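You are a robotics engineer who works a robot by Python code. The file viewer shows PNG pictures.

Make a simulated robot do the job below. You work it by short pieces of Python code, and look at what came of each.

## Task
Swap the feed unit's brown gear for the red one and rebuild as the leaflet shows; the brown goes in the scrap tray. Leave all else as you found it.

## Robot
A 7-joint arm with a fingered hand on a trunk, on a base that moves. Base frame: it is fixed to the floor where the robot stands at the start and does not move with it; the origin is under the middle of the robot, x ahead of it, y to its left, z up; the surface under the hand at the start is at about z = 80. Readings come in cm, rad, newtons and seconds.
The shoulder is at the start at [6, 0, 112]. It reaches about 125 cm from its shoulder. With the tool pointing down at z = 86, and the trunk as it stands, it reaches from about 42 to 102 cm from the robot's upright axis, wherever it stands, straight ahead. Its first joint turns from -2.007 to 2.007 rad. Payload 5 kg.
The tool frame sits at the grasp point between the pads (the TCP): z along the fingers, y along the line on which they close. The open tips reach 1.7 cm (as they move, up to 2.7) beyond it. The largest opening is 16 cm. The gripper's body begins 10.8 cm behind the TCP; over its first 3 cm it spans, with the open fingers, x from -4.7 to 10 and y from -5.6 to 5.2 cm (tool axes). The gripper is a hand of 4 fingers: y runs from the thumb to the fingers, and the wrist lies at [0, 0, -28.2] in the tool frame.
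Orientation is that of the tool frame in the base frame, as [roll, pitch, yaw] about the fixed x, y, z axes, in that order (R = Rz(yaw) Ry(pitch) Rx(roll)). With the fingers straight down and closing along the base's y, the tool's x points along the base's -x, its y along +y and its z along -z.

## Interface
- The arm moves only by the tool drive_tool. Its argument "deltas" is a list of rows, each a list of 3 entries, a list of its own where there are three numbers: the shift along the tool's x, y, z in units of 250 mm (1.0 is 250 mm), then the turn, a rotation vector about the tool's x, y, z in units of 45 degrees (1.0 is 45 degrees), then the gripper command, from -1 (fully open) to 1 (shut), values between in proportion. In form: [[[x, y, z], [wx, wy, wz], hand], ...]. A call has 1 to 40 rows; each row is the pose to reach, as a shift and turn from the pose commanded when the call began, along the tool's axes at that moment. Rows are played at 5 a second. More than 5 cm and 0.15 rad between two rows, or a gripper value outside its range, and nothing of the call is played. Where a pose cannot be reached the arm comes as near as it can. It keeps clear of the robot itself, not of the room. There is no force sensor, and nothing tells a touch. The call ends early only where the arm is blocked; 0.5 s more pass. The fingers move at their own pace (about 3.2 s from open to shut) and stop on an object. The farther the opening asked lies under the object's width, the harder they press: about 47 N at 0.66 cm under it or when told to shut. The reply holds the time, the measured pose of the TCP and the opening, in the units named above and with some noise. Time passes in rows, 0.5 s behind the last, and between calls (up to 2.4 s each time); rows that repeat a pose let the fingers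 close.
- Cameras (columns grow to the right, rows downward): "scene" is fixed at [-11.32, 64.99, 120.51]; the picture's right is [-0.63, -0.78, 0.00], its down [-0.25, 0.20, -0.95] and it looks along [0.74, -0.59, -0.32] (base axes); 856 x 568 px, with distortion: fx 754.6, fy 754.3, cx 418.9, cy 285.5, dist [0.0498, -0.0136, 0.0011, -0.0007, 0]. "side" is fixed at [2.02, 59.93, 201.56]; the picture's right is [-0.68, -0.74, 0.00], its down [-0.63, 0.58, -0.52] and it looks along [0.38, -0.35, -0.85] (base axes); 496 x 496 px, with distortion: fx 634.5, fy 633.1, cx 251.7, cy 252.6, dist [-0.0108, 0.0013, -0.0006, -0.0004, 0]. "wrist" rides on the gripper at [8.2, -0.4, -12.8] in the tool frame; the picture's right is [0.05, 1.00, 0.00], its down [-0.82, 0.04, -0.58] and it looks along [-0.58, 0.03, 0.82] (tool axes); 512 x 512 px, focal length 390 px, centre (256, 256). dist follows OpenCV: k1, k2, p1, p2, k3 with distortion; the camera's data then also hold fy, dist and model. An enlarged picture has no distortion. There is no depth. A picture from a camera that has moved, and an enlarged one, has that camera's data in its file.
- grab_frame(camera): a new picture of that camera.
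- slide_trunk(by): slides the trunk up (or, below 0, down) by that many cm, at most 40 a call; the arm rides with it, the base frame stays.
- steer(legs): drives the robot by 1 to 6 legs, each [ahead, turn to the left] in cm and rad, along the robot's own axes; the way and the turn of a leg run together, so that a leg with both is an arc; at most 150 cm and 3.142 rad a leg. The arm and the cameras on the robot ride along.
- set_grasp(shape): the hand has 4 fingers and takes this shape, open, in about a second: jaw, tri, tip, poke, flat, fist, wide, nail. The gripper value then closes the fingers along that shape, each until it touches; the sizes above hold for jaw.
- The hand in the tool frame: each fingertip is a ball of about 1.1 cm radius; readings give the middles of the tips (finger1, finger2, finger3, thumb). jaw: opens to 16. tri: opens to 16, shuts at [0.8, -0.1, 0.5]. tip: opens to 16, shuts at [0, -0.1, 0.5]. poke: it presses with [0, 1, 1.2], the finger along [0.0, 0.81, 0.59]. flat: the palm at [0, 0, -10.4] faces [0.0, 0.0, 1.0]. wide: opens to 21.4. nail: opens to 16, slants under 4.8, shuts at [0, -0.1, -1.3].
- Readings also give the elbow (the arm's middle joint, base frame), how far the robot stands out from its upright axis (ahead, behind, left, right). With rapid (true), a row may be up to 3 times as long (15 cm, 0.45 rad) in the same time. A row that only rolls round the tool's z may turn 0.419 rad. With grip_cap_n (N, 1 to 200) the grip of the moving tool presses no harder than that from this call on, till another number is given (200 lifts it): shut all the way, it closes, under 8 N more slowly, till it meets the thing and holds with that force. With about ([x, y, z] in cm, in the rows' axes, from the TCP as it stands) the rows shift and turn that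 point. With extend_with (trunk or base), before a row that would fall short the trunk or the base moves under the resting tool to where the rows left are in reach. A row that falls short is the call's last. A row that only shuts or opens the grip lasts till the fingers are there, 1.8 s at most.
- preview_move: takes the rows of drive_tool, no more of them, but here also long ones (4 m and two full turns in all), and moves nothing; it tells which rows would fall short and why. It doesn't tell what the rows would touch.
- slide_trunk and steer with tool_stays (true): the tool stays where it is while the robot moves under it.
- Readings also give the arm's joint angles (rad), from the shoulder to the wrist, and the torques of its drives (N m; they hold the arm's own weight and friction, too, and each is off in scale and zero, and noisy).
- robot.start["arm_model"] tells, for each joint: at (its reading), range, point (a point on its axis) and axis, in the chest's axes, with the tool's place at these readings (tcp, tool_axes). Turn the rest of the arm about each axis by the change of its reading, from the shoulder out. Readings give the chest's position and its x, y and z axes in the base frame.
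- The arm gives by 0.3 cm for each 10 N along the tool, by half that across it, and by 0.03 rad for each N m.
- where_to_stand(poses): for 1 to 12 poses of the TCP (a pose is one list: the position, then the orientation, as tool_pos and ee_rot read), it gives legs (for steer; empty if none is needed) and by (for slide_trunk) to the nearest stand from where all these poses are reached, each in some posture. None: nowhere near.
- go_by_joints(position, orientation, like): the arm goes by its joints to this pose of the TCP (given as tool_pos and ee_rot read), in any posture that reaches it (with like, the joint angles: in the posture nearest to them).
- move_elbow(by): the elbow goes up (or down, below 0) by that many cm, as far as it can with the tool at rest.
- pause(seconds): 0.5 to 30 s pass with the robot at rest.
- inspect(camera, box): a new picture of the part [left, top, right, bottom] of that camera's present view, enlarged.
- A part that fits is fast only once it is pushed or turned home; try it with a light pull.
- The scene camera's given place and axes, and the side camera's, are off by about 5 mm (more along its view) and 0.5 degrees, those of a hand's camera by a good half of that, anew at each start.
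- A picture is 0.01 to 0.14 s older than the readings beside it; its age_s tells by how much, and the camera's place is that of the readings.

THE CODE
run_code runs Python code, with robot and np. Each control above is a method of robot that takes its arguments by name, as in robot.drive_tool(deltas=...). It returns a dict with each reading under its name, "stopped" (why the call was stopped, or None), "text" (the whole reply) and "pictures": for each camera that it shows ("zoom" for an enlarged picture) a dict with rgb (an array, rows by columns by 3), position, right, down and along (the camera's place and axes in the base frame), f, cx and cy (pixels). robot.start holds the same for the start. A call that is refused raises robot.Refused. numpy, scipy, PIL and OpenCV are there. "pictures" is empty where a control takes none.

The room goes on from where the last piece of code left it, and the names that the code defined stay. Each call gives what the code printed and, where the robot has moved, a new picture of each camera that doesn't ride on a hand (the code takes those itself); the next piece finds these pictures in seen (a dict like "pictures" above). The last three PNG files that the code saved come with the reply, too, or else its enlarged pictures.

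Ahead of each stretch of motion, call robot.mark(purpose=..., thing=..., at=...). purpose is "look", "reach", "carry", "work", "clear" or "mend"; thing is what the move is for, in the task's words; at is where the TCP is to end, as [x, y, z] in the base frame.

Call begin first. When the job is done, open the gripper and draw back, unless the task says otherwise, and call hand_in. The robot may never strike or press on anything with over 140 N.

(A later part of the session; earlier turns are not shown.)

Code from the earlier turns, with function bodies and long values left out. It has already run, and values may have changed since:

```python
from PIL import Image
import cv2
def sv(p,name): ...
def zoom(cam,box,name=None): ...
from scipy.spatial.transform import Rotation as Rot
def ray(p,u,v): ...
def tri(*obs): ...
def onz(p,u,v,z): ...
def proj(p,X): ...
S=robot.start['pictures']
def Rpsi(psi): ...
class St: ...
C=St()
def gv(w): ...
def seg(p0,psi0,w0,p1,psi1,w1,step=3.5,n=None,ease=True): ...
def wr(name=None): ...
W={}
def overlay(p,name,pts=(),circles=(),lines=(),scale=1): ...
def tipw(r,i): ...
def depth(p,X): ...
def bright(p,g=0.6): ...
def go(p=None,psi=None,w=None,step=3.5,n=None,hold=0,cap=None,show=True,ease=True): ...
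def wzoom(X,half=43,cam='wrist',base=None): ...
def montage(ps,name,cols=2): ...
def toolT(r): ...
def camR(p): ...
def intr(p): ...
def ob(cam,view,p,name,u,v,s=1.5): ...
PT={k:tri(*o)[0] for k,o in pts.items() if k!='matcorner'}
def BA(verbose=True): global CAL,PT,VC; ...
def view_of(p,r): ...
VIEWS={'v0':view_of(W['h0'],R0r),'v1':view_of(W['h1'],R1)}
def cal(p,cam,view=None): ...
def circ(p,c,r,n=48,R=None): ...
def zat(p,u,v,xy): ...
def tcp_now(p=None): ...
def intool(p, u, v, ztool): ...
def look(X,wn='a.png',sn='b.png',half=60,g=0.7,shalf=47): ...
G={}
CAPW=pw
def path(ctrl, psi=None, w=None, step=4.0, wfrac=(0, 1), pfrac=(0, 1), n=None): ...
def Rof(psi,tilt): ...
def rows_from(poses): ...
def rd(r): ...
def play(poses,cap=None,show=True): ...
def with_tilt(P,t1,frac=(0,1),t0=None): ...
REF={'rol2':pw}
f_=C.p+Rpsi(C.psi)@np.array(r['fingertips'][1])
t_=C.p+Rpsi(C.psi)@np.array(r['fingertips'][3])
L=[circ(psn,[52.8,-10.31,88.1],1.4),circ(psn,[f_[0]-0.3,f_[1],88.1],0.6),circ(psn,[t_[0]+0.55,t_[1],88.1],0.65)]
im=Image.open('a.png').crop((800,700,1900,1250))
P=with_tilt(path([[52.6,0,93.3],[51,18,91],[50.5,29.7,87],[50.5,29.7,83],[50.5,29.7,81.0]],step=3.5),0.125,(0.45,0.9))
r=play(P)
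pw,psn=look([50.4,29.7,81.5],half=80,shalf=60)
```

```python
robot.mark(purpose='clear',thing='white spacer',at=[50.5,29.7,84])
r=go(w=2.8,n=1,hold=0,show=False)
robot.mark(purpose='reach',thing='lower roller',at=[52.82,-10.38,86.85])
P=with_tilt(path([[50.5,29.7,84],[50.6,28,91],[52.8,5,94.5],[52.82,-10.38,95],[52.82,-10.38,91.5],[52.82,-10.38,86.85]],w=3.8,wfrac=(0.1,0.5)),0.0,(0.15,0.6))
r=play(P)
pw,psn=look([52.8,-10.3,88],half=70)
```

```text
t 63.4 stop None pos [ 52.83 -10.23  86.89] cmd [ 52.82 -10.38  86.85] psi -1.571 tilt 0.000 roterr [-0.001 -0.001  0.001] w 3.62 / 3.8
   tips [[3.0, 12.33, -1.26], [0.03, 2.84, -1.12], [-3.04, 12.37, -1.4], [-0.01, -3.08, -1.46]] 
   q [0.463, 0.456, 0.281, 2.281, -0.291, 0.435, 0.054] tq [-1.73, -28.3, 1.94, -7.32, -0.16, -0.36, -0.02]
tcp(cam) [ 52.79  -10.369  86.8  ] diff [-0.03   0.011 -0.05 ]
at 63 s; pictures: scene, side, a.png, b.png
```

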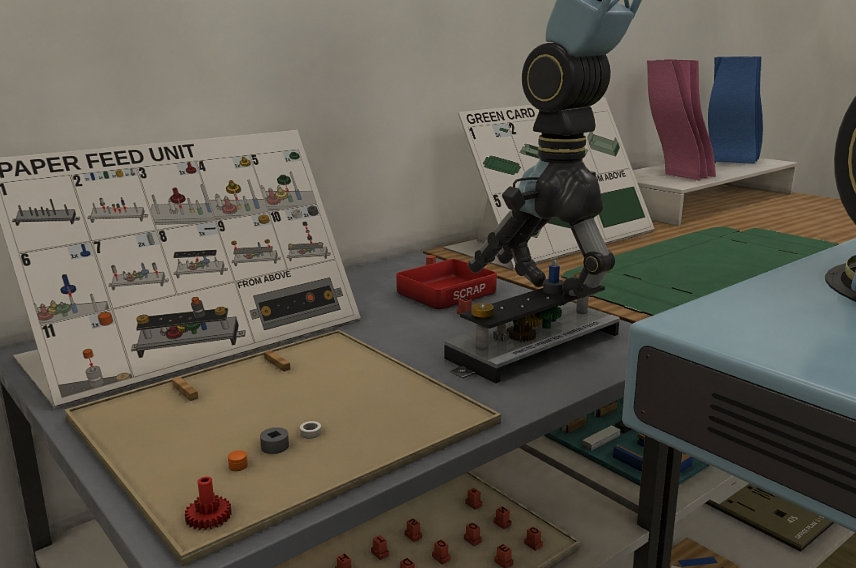

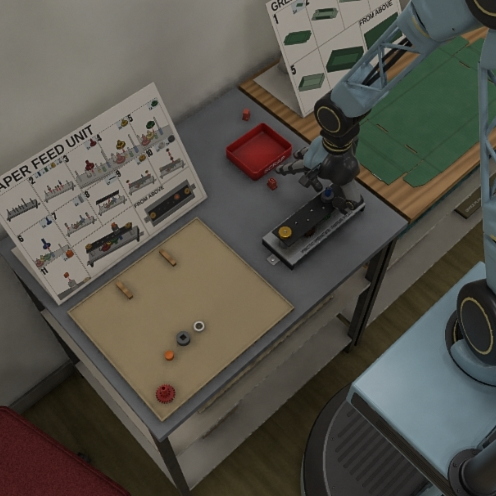

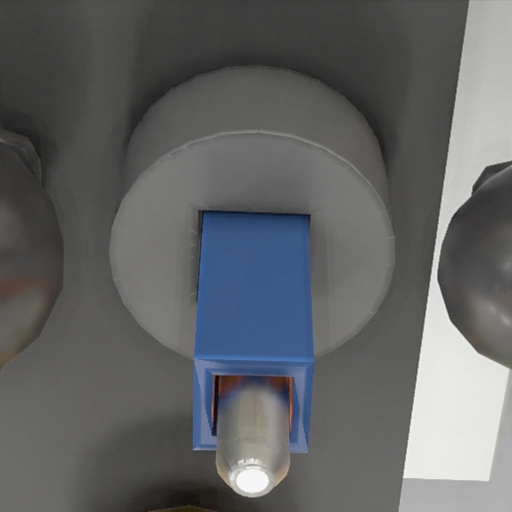

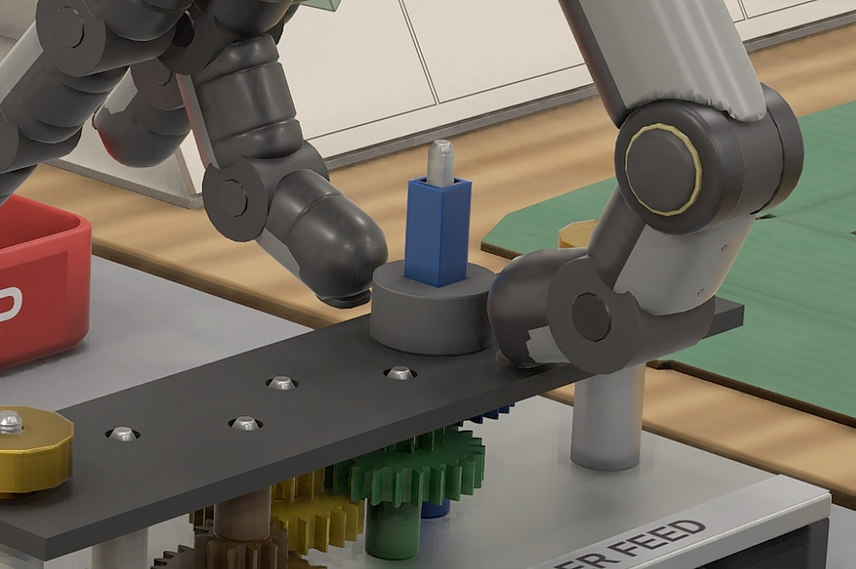

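```python
VIEWS['v4']=view_of(wr(),r); ob('wrist','v4',pw,'blue',252,479,1.5)
r=go(w=0,n=1,cap=10)
G['rol1']=(C.p.copy(),C.psi)
pw,psn=look([52.8,-10.3,88],half=70,wn='c.png',sn=None); REF['rol1']=pw
robot.mark(purpose='carry',thing='lower roller',at=[50.5,25.4,81.0])
r=go([52.82,-10.38,92.3],step=1.1)
pw,psn=look([52.8,-10.3,91],half=110)
```

```text
t 64.5 stop None pos [ 52.88 -10.23  86.86] cmd [ 52.82 -10.38  86.85] psi -1.571 tilt 0.000 roterr [-0.001 -0.001  0.001] w 2.5 / 0.0
   tips [[2.99, 12.0, -1.1], [-0.01, 2.09, -1.14], [-2.98, 12.05, -1.12], [0.01, -2.55, -1.48]] 
   q [0.463, 0.456, 0.281, 2.281, -0.293, 0.435, 0.056] tq [-2.54, -28.27, 0.94, -7.09, -0.12, 0.23, -0.01]
tcp(cam) [ 52.837 -10.371  86.771] diff [ 0.017  0.009 -0.079]
t 66.4 stop None pos [ 52.8  -10.17  92.27] cmd [ 52.82 -10.38  92.3 ] psi -1.571 tilt 0.000 roterr [ 0.    -0.002  0.004] w 2.24 / 0.0
   tips [[3.01, 10.02, 0.34], [-0.01, 2.09, -1.14], [-3.02, 9.34, 0.56], [0.06, -2.48, -1.38]] 
   q [0.513, 0.353, 0.337, 2.267, -0.22, 0.55, -0.01] tq [-1.33, -25.32, 1.93, -9.28, -0.02, -0.35, 0.07]
tcp(cam) [ 52.852 -10.359  92.251] diff [ 0.032  0.021 -0.049]
at 66 s; pictures: scene, side, c.png, a.png, b.png
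```

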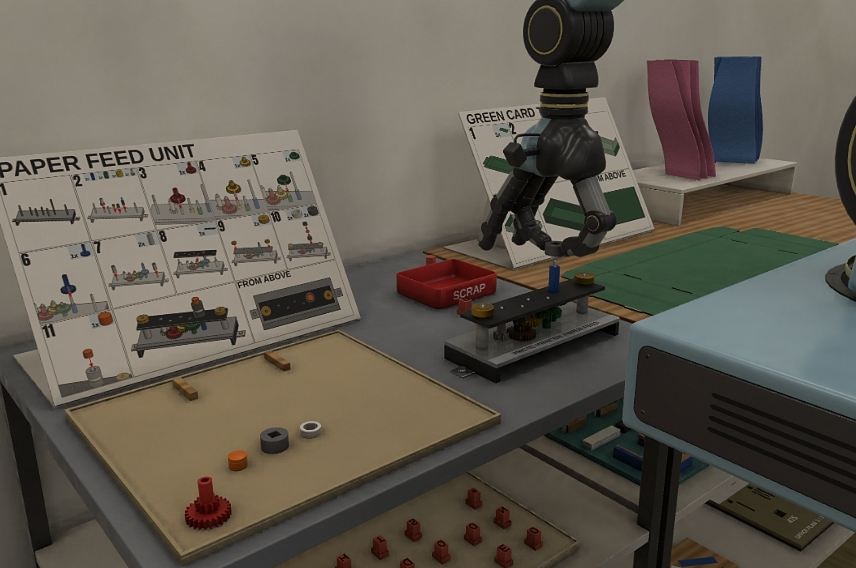

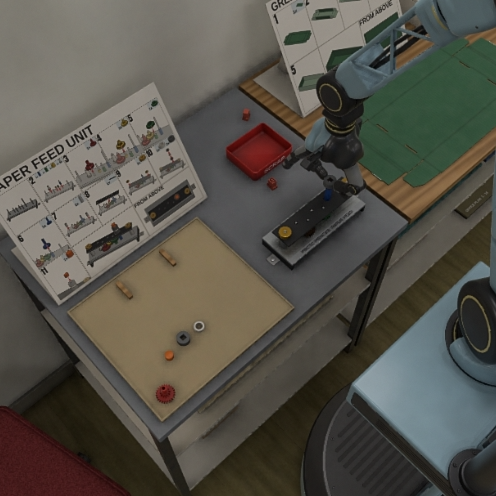

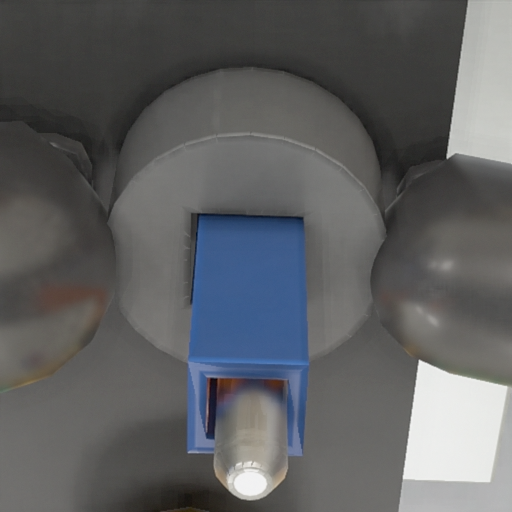

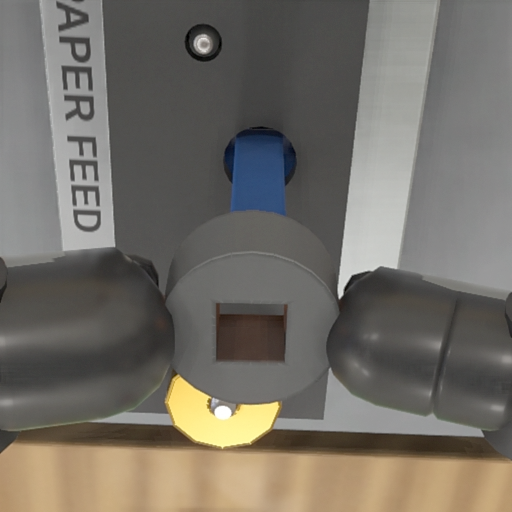

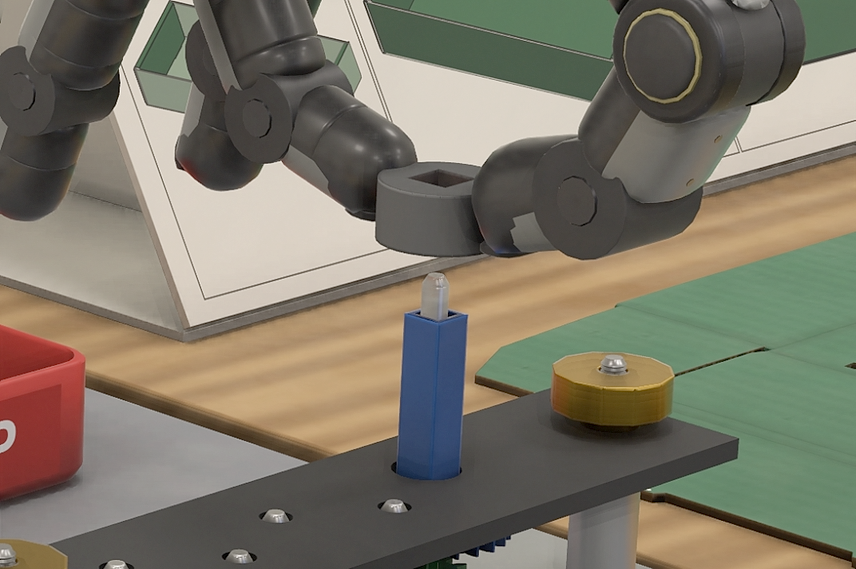

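```python
REF['rol1_up']=pw
P=with_tilt(path([[52.6,0,93.3],[51,16,91],[50.5,25.4,87],[50.5,25.4,83],[50.5,25.4,81.03]],step=3.5),0.125,(0.4,0.9))
r=play(P)
robot.mark(purpose='clear',thing='lower roller',at=[50.5,25.4,84])
r=go(w=3.4,n=1,hold=0,show=False)
robot.mark(purpose='reach',thing='left brass nut',at=[52.15,3.45,86.85])
PC=np.array([0.0,-0.08,0.0])   # pinch centre in the tool frame
def over(xy,z,psi): return np.array([xy[0],xy[1],z])-Rpsi(psi)@PC
NL=np.array([52.1,3.44]); psi0=np.radians(-135)
P=with_tilt(path([[50.5,25.4,84],[50.6,24,90],[52.1,8,92],over(NL,89.2,psi0)],psi=psi0,w=3.9,wfrac=(0.1,0.5),pfrac=(0.25,1)),0.0,(0.15,0.6))
r=play(P)
pw,psn=look([52.15,3.5,88],half=70)
sv(wr(),'c.png')
```

```text
t 70.6 stop None pos [50.53 25.53 81.24] cmd [50.5  25.4  81.03] psi -1.571 tilt 0.125 roterr [-0.004 -0.003 -0.001] w 2.24 / 0.0
   tips [[3.01, 10.02, 0.34], [-0.01, 2.09, -1.14], [-3.0, 9.52, 0.45], [0.06, -2.48, -1.38]] 
   q [-0.487, 0.569, 0.082, 2.272, -0.534, 0.225, 1.072] tq [-1.43, -32.17, -0.62, -6.53, -0.22, -0.3, 0.06]
t 74.7 stop None pos [52.24  3.46 89.23] cmd [52.157  3.383 89.2  ] psi -2.356 tilt 0.000 roterr [ 0.003  0.    -0.   ] w 3.77 / 3.9
   tips [[3.07, 12.5, -1.47], [-0.08, 3.02, -1.26], [-2.97, 12.51, -1.46], [0.01, -3.16, -1.37]] 
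   q [0.063, 0.379, 0.154, 2.314, -0.119, 0.457, 0.97] tq [-1.96, -27.04, 0.75, -7.24, -0.25, -0.16, 0.05]
tcp(cam) [52.029  3.533 89.135] diff [-0.127  0.15  -0.065]
at 75 s; pictures: scene, side, a.png, b.png, c.png
```

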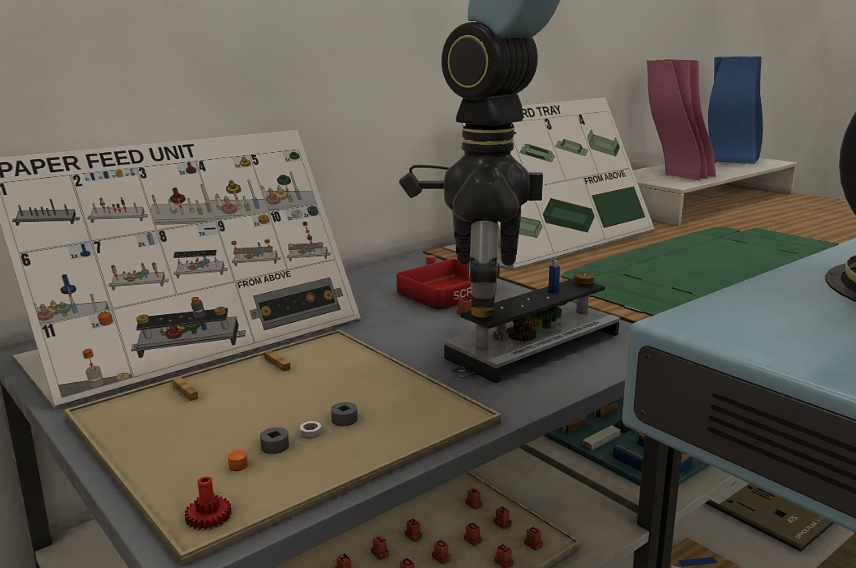

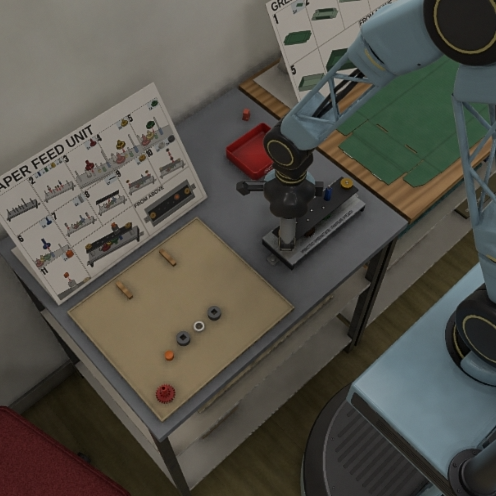

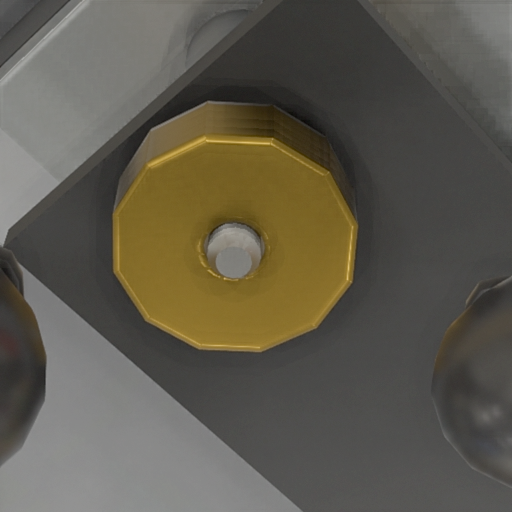

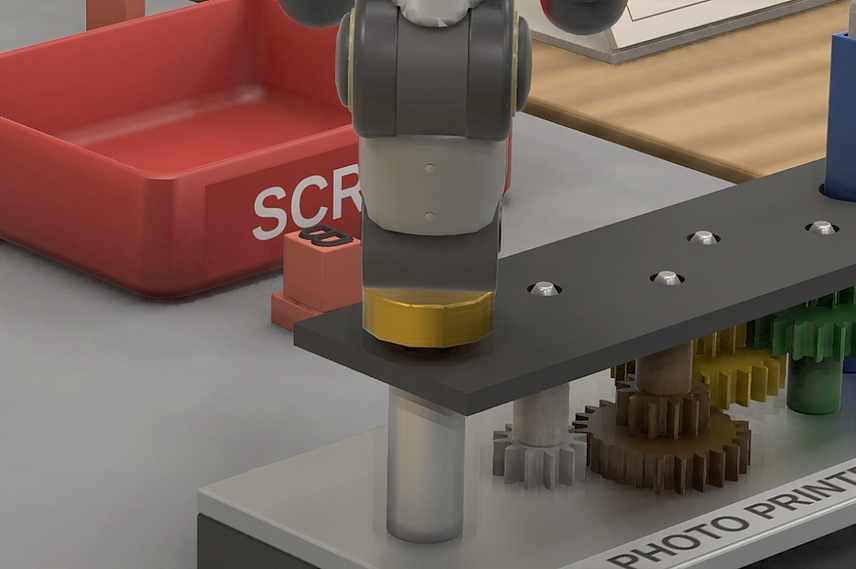

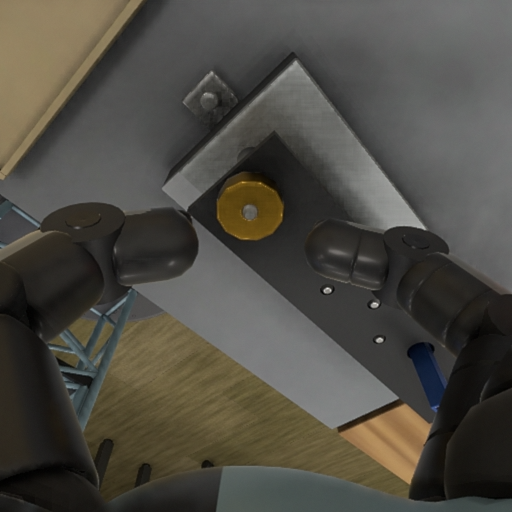

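```python
W['v5a']=zoom('wrist',[310,270,396,356],'a.png')
W['v5b']=zoom('wrist',[155,40,335,220],'b.png')
W['v5n']=pw
def cview(p,psi,tips,tilt=0.0):
    return {'tool_pos':np.array(p,float),'ee_rot':Rot.from_matrix(Rof(psi,tilt)).as_euler('xyz'),'fingertips':tips}
h=-np.pi/2
for v,p in [('v0',(52.94,-10.33,100)),('v1',(52.89,-10.23,94)),('v2',(52.9,-10.31,88.92)),('v3',(52.86,-10.31,88.08)),('v4',(52.82,-10.38,86.85))]:
    VIEWS[v]=cview(p,h,VIEWS[v]['fingertips'])
VIEWS['v5']=cview(C.p,C.psi,r['fingertips'])
```

```text
at 75 s; pictures: a.png, b.png
```

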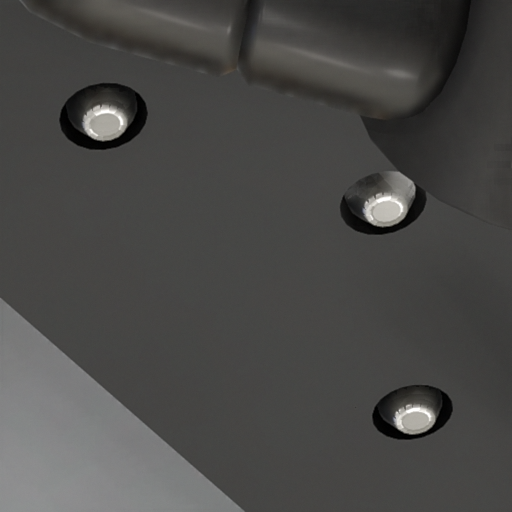

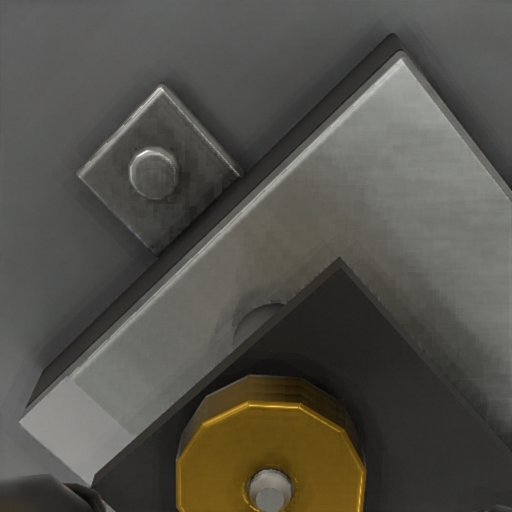

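```python
ob('wrist','v5',W['v5a'],'brown',105,124,1); ob('wrist','v5',W['v5a'],'yellow',385,212,1); ob('wrist','v5',W['v5a'],'green',414,421,1)
ob('wrist','v5',W['v5n'],'nutL',233,262,1); ob('wrist','v5',W['v5n'],'plateNL',4,245,2)
ob('wrist','v5',W['v5b'],'plateFL',340,265,2); ob('wrist','v5',W['v5b'],'baseFL',401,53,2.5); ob('wrist','v5',W['v5b'],'baseNL',20,421,2.5)
BA()
```

```text
cost 12.752637645567809 scene [-0.092 -0.112  0.397  0.006 -0.004 -0.001] side [-0.014  0.025  0.11  -0.002  0.002 -0.001] mount [-0.359  0.187 -0.031  0.004 -0.003  0.   ]
v0 [-0.011 -0.036 -0.012 -0.001 -0.    -0.001]
v1 [ 0.009  0.023  0.072  0.001 -0.     0.   ]
v2 [ 0.04   0.044 -0.03  -0.     0.    -0.   ]
v3 [ 0.015  0.028 -0.022 -0.     0.     0.   ]
v4 [-0.021 -0.033  0.029  0.    -0.    -0.   ]
v5 [-0.027 -0.023 -0.02   0.001  0.     0.   ]
baseFL [56.851  5.709 82.498]
baseFR [ 56.951 -18.177  82.496]
baseNL [47.335  5.609 82.496]
baseNR [ 47.499 -18.344  82.495]
blue [ 52.833 -10.368  91.261]
brown [51.524 -2.944 86.854]
cap [ 52.805 -10.303  91.688]
green [51.536 -7.864 86.862]
nutL [52.119  3.524 88.339]
nutR [ 52.208 -15.976  88.338]
plateFL [54.706  4.934 86.699]
plateFR [ 54.814 -17.364  86.7  ]
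plateNL [49.544  4.89  86.7  ]
plateNR [ 49.618 -17.419  86.704]
red [43.682 44.058 84.475]
white [52.757 -0.447 86.857]
yellow [52.759 -5.407 86.854]
at 75 s; pictures: none, as the robot has not moved
```

```python
print(intool(REF['rol2_up'],252,335,-1.40),intool(REF['rol1_up'],251,331,-1.27),intool(CAPW,248,367,-1.3))
print(intool(W['h1a'],50,295,-1.39),intool(W['h1a'],437,306,-1.26),intool(W['h1a'],249.5,301,-1.33))
print(intool(W['v5n'],46,368,-1.37),intool(W['v5n'],432,390,-1.26))
P=[(over([52.12,3.52],86.9,a),a,3.9) for a in np.linspace(psi0,np.radians(95),12)]
print(robot.preview_move(deltas=rows_from(P))['text'])
```

```text
[-0.011 -0.113 -1.4  ] [ 0.137 -0.082 -1.27 ] [-0.05  -0.099 -1.3  ]
[ 0.02  -2.917 -1.39 ] [ 0.042  2.471 -1.26 ] [ 0.03  -0.162 -1.33 ]
[ 0.088 -1.893 -1.37 ] [-0.04   1.883 -1.26 ]
every row is in reach
fingertips at the last pose, as now bent (base frame): [[39.9, -0.4, 88.4], [49.1, 3.4, 88.1], [39.3, 5.5, 88.4], [55.2, 3.9, 88.3]]
at 75 s; pictures: scene, side
```

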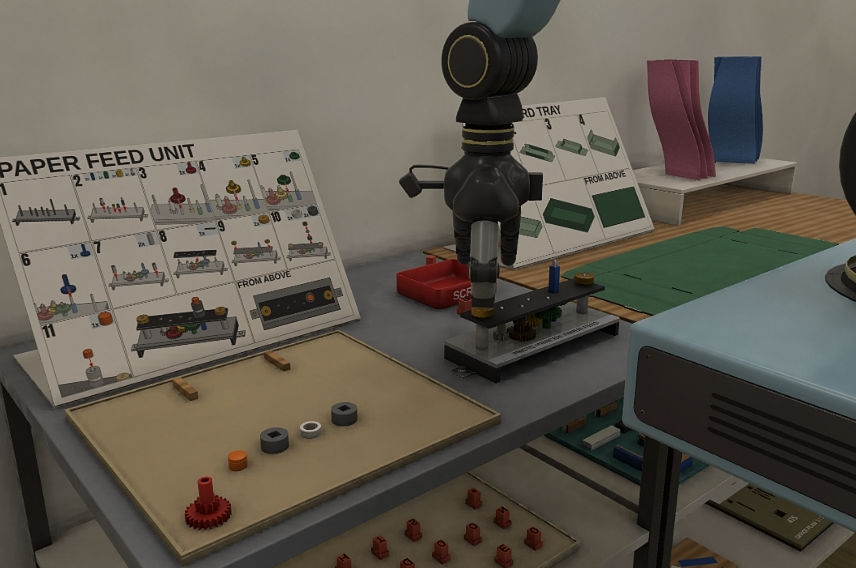

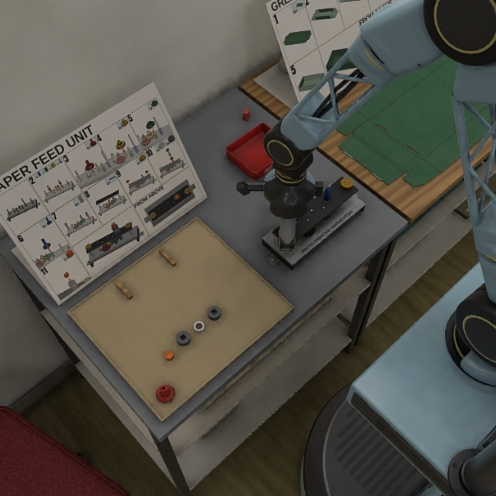

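```python
PC=np.array([0.02,-0.08,0.0]); NL=PT['nutL'][:2].copy()
r=go(over(NL,86.88,psi0),step=1.0,show=False)
NUT0=look([*NL,88],half=70,wn='c.png',sn=None)[0]
r=go(w=0,n=1,cap=30)
robot.mark(purpose='work',thing='left brass nut',at=[*map(float,NL),87.0])
def turn(xy,psi1,z1,rate=0.38,w=None,ease=True):
    n=int(np.ceil(abs(psi1-C.psi)/rate*(1.25 if ease else 1)))
    ts=np.arange(1,n+1)/n
    if ease:
        a=0.2; f=lambda t: (t*t/(2*a) if t<a else (t-a/2 if t<=1-a else 1-a-(1-t)**2/(2*a)))/(1-a)
        ts=np.array([f(t) for t in ts])
    return [(over(xy,C.p[2]+(z1-C.p[2])*t,C.psi+(psi1-C.psi)*t),C.psi+(psi1-C.psi)*t,C.w if w is None else w) for t in ts]
r=play(turn(NL,np.radians(-45),86.93,rate=0.2))
pw,psn=look([*NL,88],half=70)
```

```text
tcp(cam) [52.263  3.524 86.724] diff [ 0.101  0.071 -0.156]
t 77.3 stop None pos [52.17  3.6  86.8 ] cmd [52.161  3.453 86.88 ] psi -2.356 tilt 0.000 roterr [0.005 0.002 0.002] w 2.23 / 0.0
   tips [[2.99, 11.46, -0.65], [-0.01, 2.01, -1.32], [-3.07, 11.45, -0.7], [-0.01, -2.38, -1.51]] 
   q [0.063, 0.426, 0.155, 2.318, -0.15, 0.407, 1.0] tq [-1.98, -28.34, 1.5, -6.88, 0.09, 0.06, -0.03]
t 79.6 stop None pos [52.13  3.73 87.  ] cmd [52.19   3.566 86.93 ] psi -0.785 tilt 0.000 roterr [-0.005  0.007 -0.   ] w 2.1 / 0.0
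   tips [[3.07, 9.38, 0.5], [-0.02, 2.02, -1.2], [-2.98, 9.59, 0.28], [-0.01, -2.38, -1.51]] 
   q [0.393, 0.48, 0.543, 2.313, -0.553, 0.478, -0.18] tq [-2.05, -25.74, 4.04, -7.87, -0.08, -0.38, 0.05]
tcp(cam) [52.34   3.658 86.841] diff [ 0.151  0.092 -0.089]
at 80 s; pictures: scene, side, c.png, a.png, b.png
```

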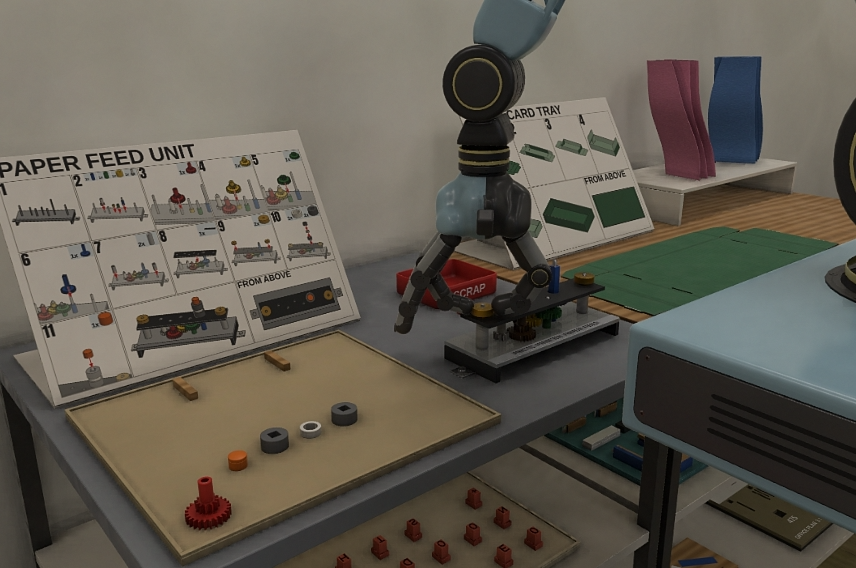

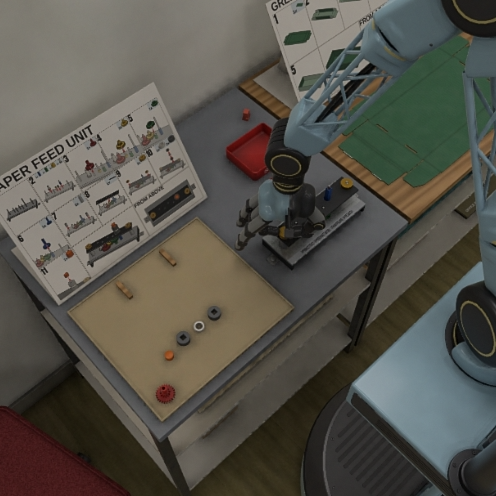

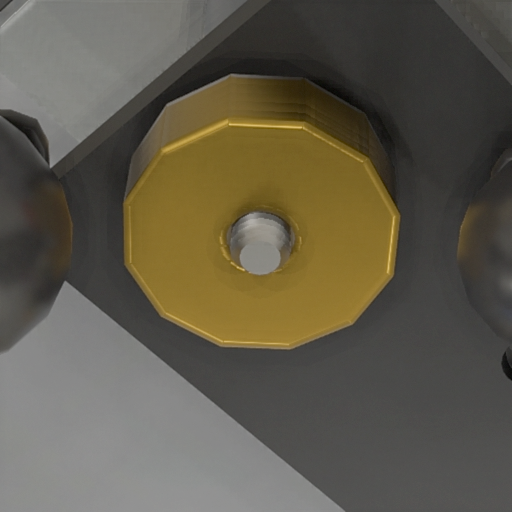

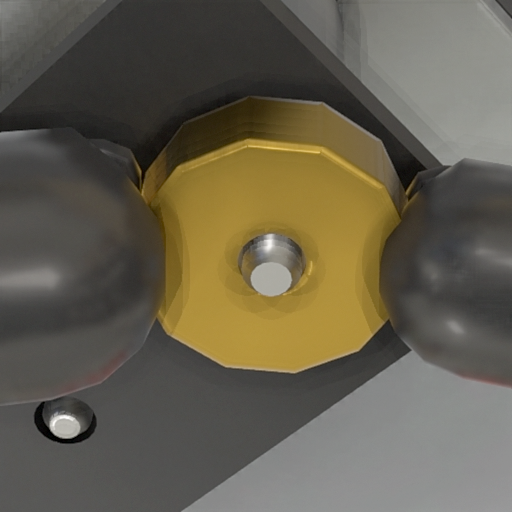

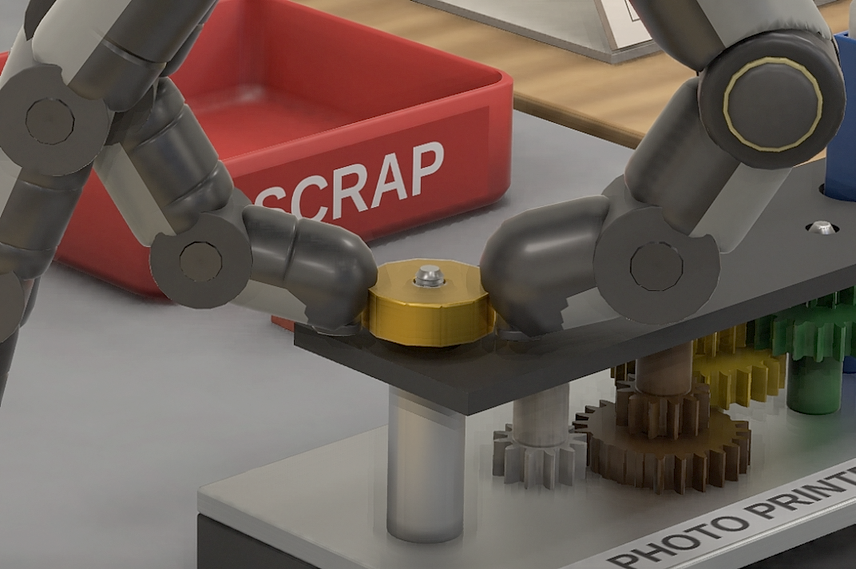

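```python
VIEWS['v6']=cview(C.p,C.psi,r['fingertips']); ob('wrist','v6',pw,'nutL',271,278,1.5); ob('wrist','v6',pw,'white',66,427,1.5)
r=play(turn(NL,np.radians(93),87.0,rate=0.38))
pw,psn=look([*NL,88],half=70)
def nutz(psn,xy,u,v,rr=1.37):
    o,d=ray(psn,u,v); hh=d[:2]/np.linalg.norm(d[:2]); return zat(psn,u,v,np.array(xy)-hh*rr)
def crop(p,box,name,k=4,g=0.6):
    im=np.asarray(bright(p,g)['rgb'])[box[1]:box[3],box[0]:box[2]]
    Image.fromarray(cv2.resize(im,None,fx=k,fy=k,interpolation=cv2.INTER_CUBIC)).save(name)
crop(psn,(330,230,530,380),'c.png')
```

```text
t 81.6 stop None pos [52.14  3.68 87.02] cmd [52.038  3.54  87.   ] psi 1.623 tilt 0.000 roterr [ 0.004 -0.004  0.004] w 2.0 / 0.0
   tips [[3.07, 9.38, 0.5], [-0.02, 2.02, -1.2], [-2.98, 9.59, 0.28], [-0.01, -2.38, -1.51]] 
   q [0.827, 0.738, 1.091, 2.323, -1.072, 0.744, -2.138] tq [-2.95, -27.89, 9.9, -6.99, -0.24, -0.03, 0.01]
tcp(cam) [52.105  3.625 87.032] diff [0.067 0.085 0.032]
at 82 s; pictures: scene, side, a.png, b.png, c.png
```

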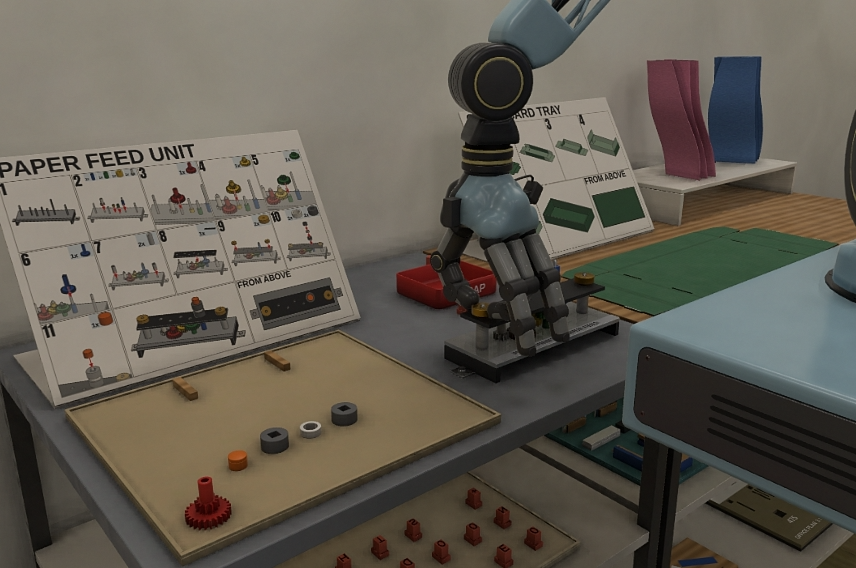

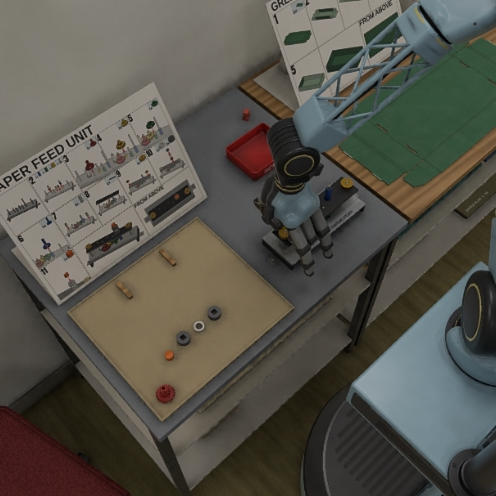

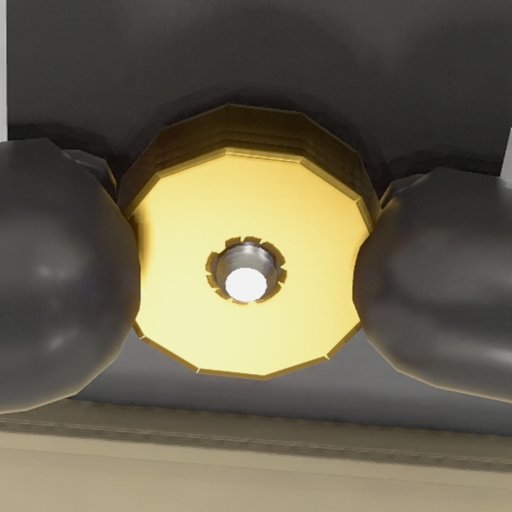

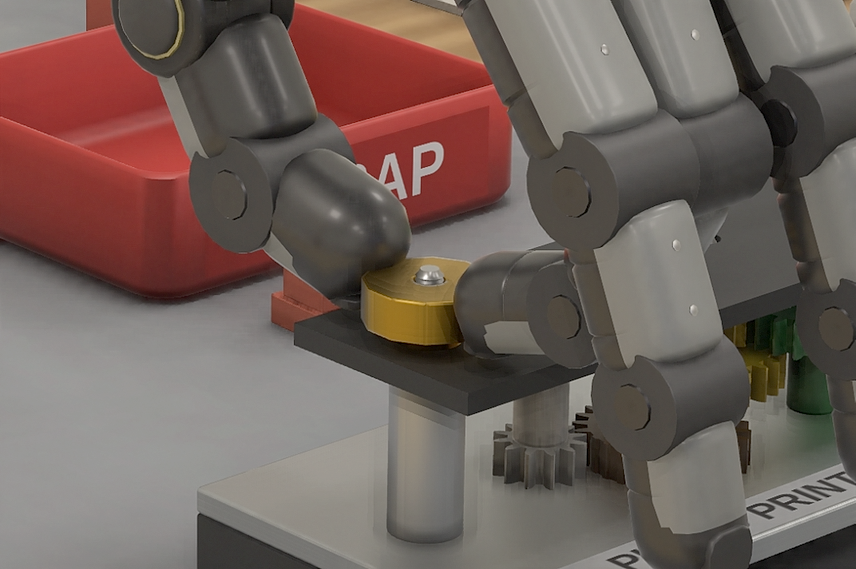

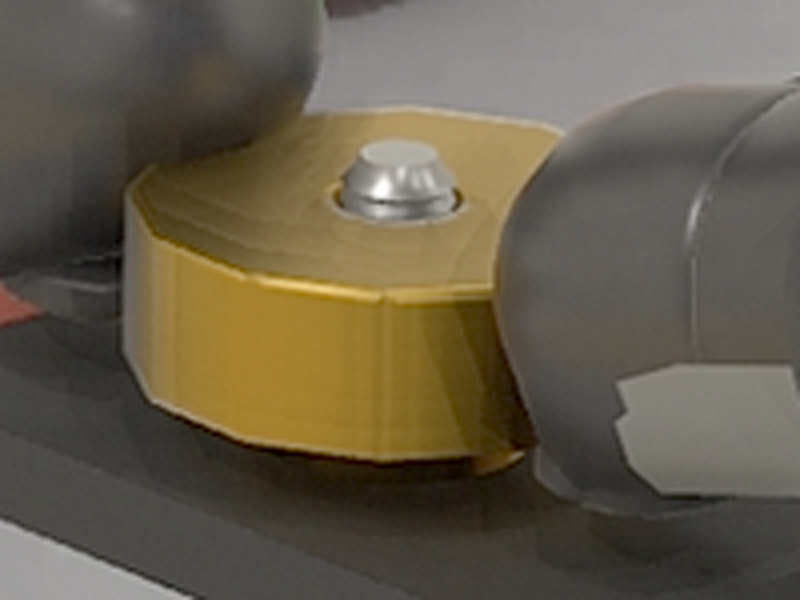

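```python
VIEWS['v7']=cview(C.p,C.psi,r['fingertips']); ob('wrist','v7',pw,'nutL',245,285,1.5)
SB=cal(S['scene'],'scene')
def gold(p):
    im=np.asarray(p['rgb']).astype(float); R_,G_,B_=im[...,0],im[...,1],im[...,2]
    return (G_-B_)/(G_+B_+20)*((R_<2.0*G_)&(R_>G_))
def nut_h(xy,z0=88.0,name=None):
    p=cal(wzoom([*xy,88.3],47,'scene',SB),'scene')
    gm=gold(p); u,v=proj(p,[*xy,z0]); o,d=ray(p,u,v); hh=d[:2]/np.linalg.norm(d[:2]); side=np.array([-hh[1],hh[0]])
    zs=np.arange(86.7,91,0.005); res=[]
    from scipy.ndimage import map_coordinates
    for s in np.linspace(-0.5,0.5,9):
        q=np.array(xy)+side*s-hh*np.sqrt(1.37**2-s*s)
        uv=np.array([proj(p,[*q,z]) for z in zs]); val=map_coordinates(gm,[uv[:,1],uv[:,0]],order=1)
        br=map_coordinates(np.asarray(p['rgb'])[...,0].astype(float),[uv[:,1],uv[:,0]],order=1)
        i=np.where((val>0.25)&(br>60))[0]
        if len(i): res.append(zs[i[0]])
    if name: crop(p,(300,190,560,400),name,k=3)
    return float(np.median(res)) if res else None
print(nut_h(NL),nut_h(PT['nutR'][:2]))
def stroke(xy,a0,a1,zg,dz,wopen=3.5,cap=15,show=False):
    keep=(C.p.copy(),C.psi,C.w); P=[]
    if C.w<wopen-0.01: P.append((C.p.copy(),C.psi,wopen))
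    C.w=wopen
    if abs(a0-C.psi)>1e-6: P+=turn(xy,a0,zg,rate=0.41)
    C.p=over(xy,zg,a0); C.psi=a0; C.w=0.0
    P.append((C.p.copy(),a0,0.0))
    P+=turn(xy,a1,zg+dz,rate=0.41)
    C.p,C.psi,C.w=keep
    return play(P,cap=cap,show=show)
A=np.radians(133)
r=stroke(NL,-A,A,86.95,0.08,show=True)
print(nut_h(NL,name='c.png'))
pw,psn=look([*NL,88],half=70)
```

```text
87.22999999999952 87.78499999999902
t 89.8 stop None pos [52.1   3.57 87.07] cmd [52.047  3.484 87.03 ] psi 2.321 tilt 0.000 roterr [-0.002 -0.004  0.003] w 2.0 / 0.0
   tips [[2.99, 10.62, 0.05], [0.02, 1.9, -1.29], [-2.92, 9.39, 0.42], [-0.01, -2.38, -1.51]] 
   q [0.89, 0.838, 1.194, 2.323, -1.166, 0.855, -2.759] tq [-1.93, -28.21, 9.88, -5.53, 0.04, 0.21, -0.03]
87.29999999999946
tcp(cam) [51.971  3.489 86.961] diff [-0.076  0.005 -0.069]
at 90 s; pictures: scene, side, c.png, a.png, b.png
```

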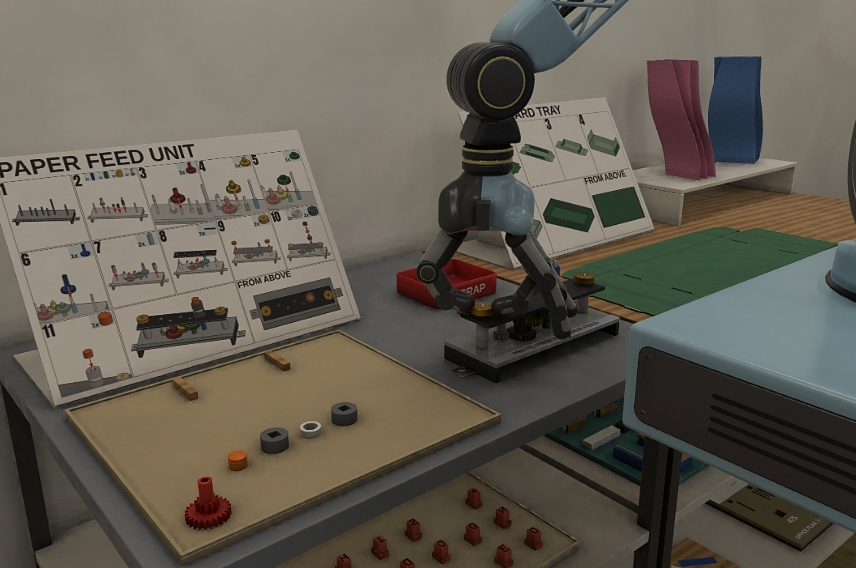

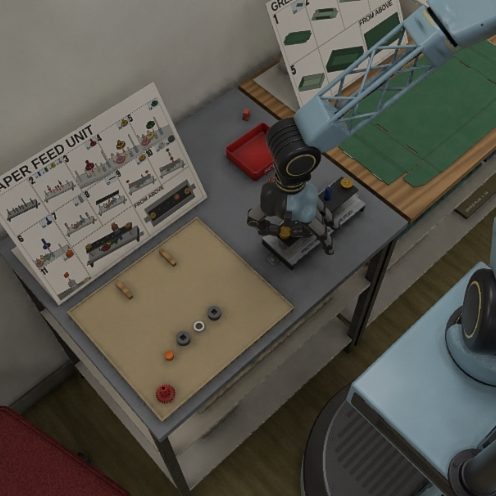

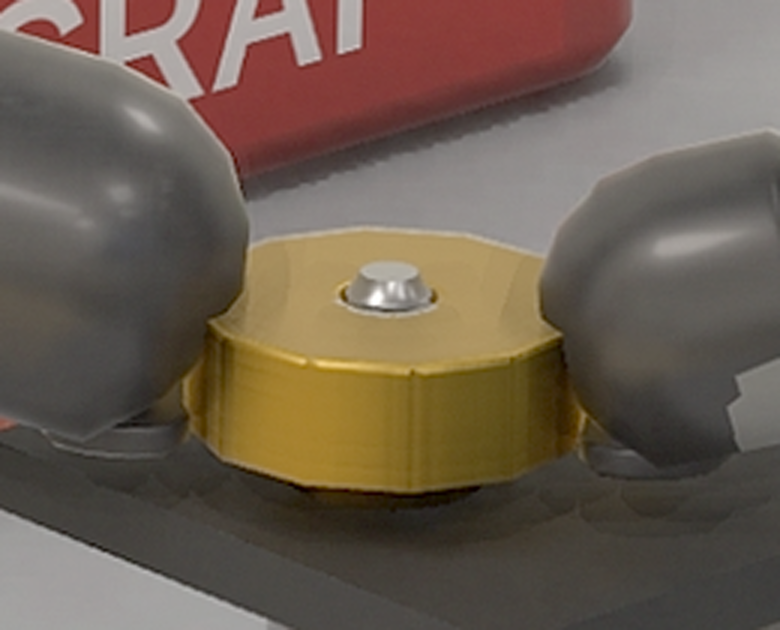

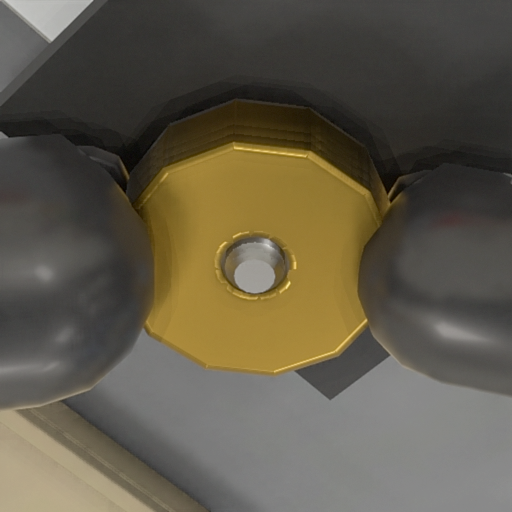

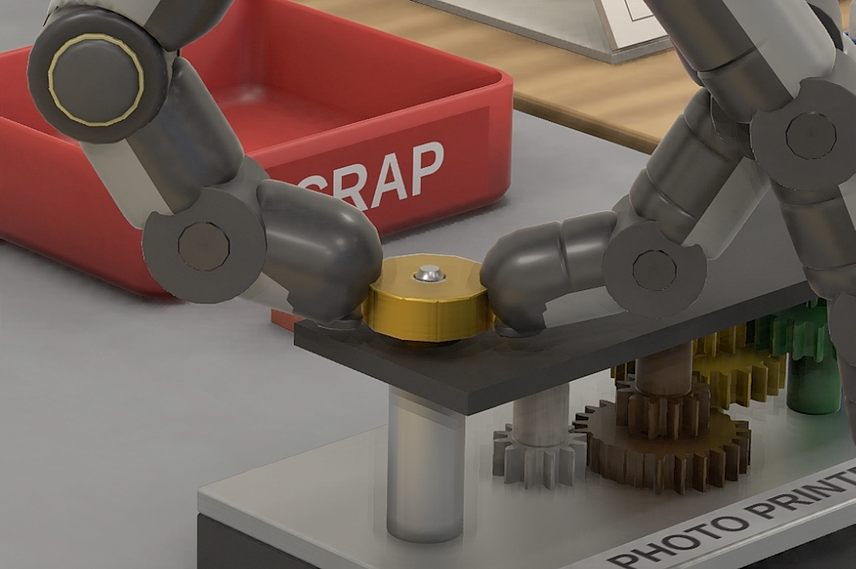

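```python
VIEWS['v8']=cview(C.p,C.psi,r['fingertips']); ob('wrist','v8',pw,'nutL',255,275,1.5)
hL=[87.165,87.23,87.30]
import time
for i in range(4):
    t0=time.time()
    r=stroke(NL,-A,A,hL[-1]-0.33,0.15)
    hL.append(nut_h(NL,name='c.png')); print(round(hL[-1],3),r['grip_width'],r['time_s'],r['joint torques'],round(time.time()-t0,1))
    if not 0.04<hL[-1]-hL[-2]<0.11: break
pw,psn=look([*NL,88],half=70,sn=None)
```

```text
87.37 1.92 98.9 [-1.62, -29.16, 11.56, -5.5, -0.12, 0.0, -0.04] 17.5
87.44 1.94 108.0 [-2.22, -28.6, 10.95, -6.51, -0.18, -0.05, 0.0] 18.2
87.505 1.96 117.0 [-2.04, -27.38, 12.5, -4.91, -0.2, -0.5, 0.15] 14.7
87.575 2.05 125.7 [-1.77, -28.77, 11.54, -5.1, 0.0, -0.18, 0.08] 10.1
tcp(cam) [52.101  3.559 87.276] diff [ 0.054  0.075 -0.049]
at 126 s; pictures: scene, side, c.png, a.png
```

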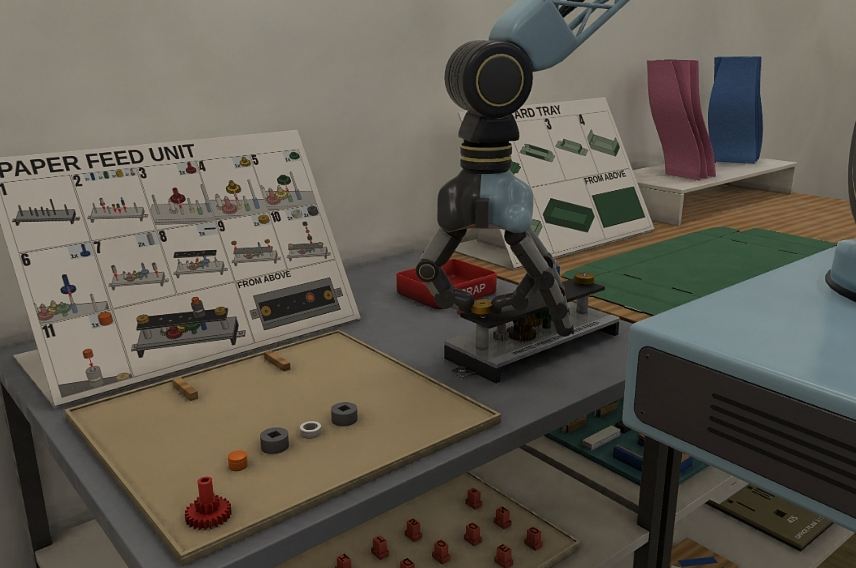

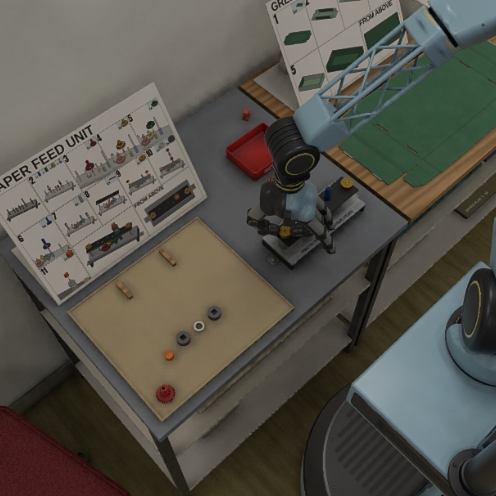

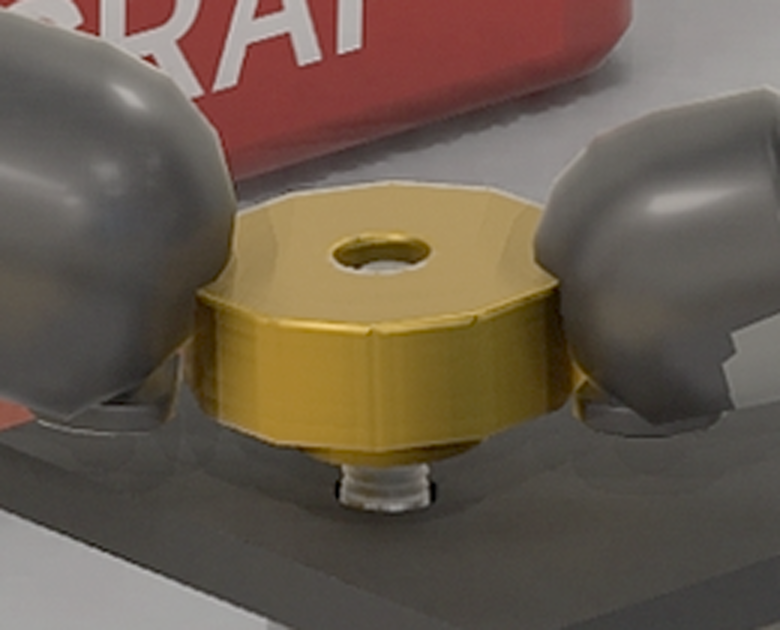

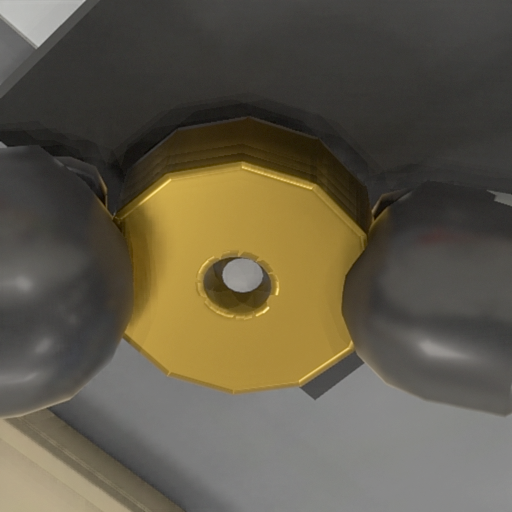

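```python
r=go(C.p+[0,0,0.3],n=2,ease=False)
print(nut_h(NL,name='c.png'))
```

```text
t 126.5 stop None pos [52.09  3.49 87.65] cmd [52.047  3.484 87.625] psi 2.321 tilt 0.000 roterr [-0.001 -0.002 -0.002] w 1.98 / 0.0
   tips [[2.93, 9.56, 0.43], [0.02, 1.97, -1.36], [-3.02, 9.69, 0.34], [-0.08, -2.44, -1.4]] 
   q [0.908, 0.857, 1.225, 2.32, -1.166, 0.888, -2.752] tq [-1.41, -27.59, 12.06, -5.76, 0.07, -0.16, -0.04]
87.67499999999912
at 127 s; pictures: scene, side, c.png
```

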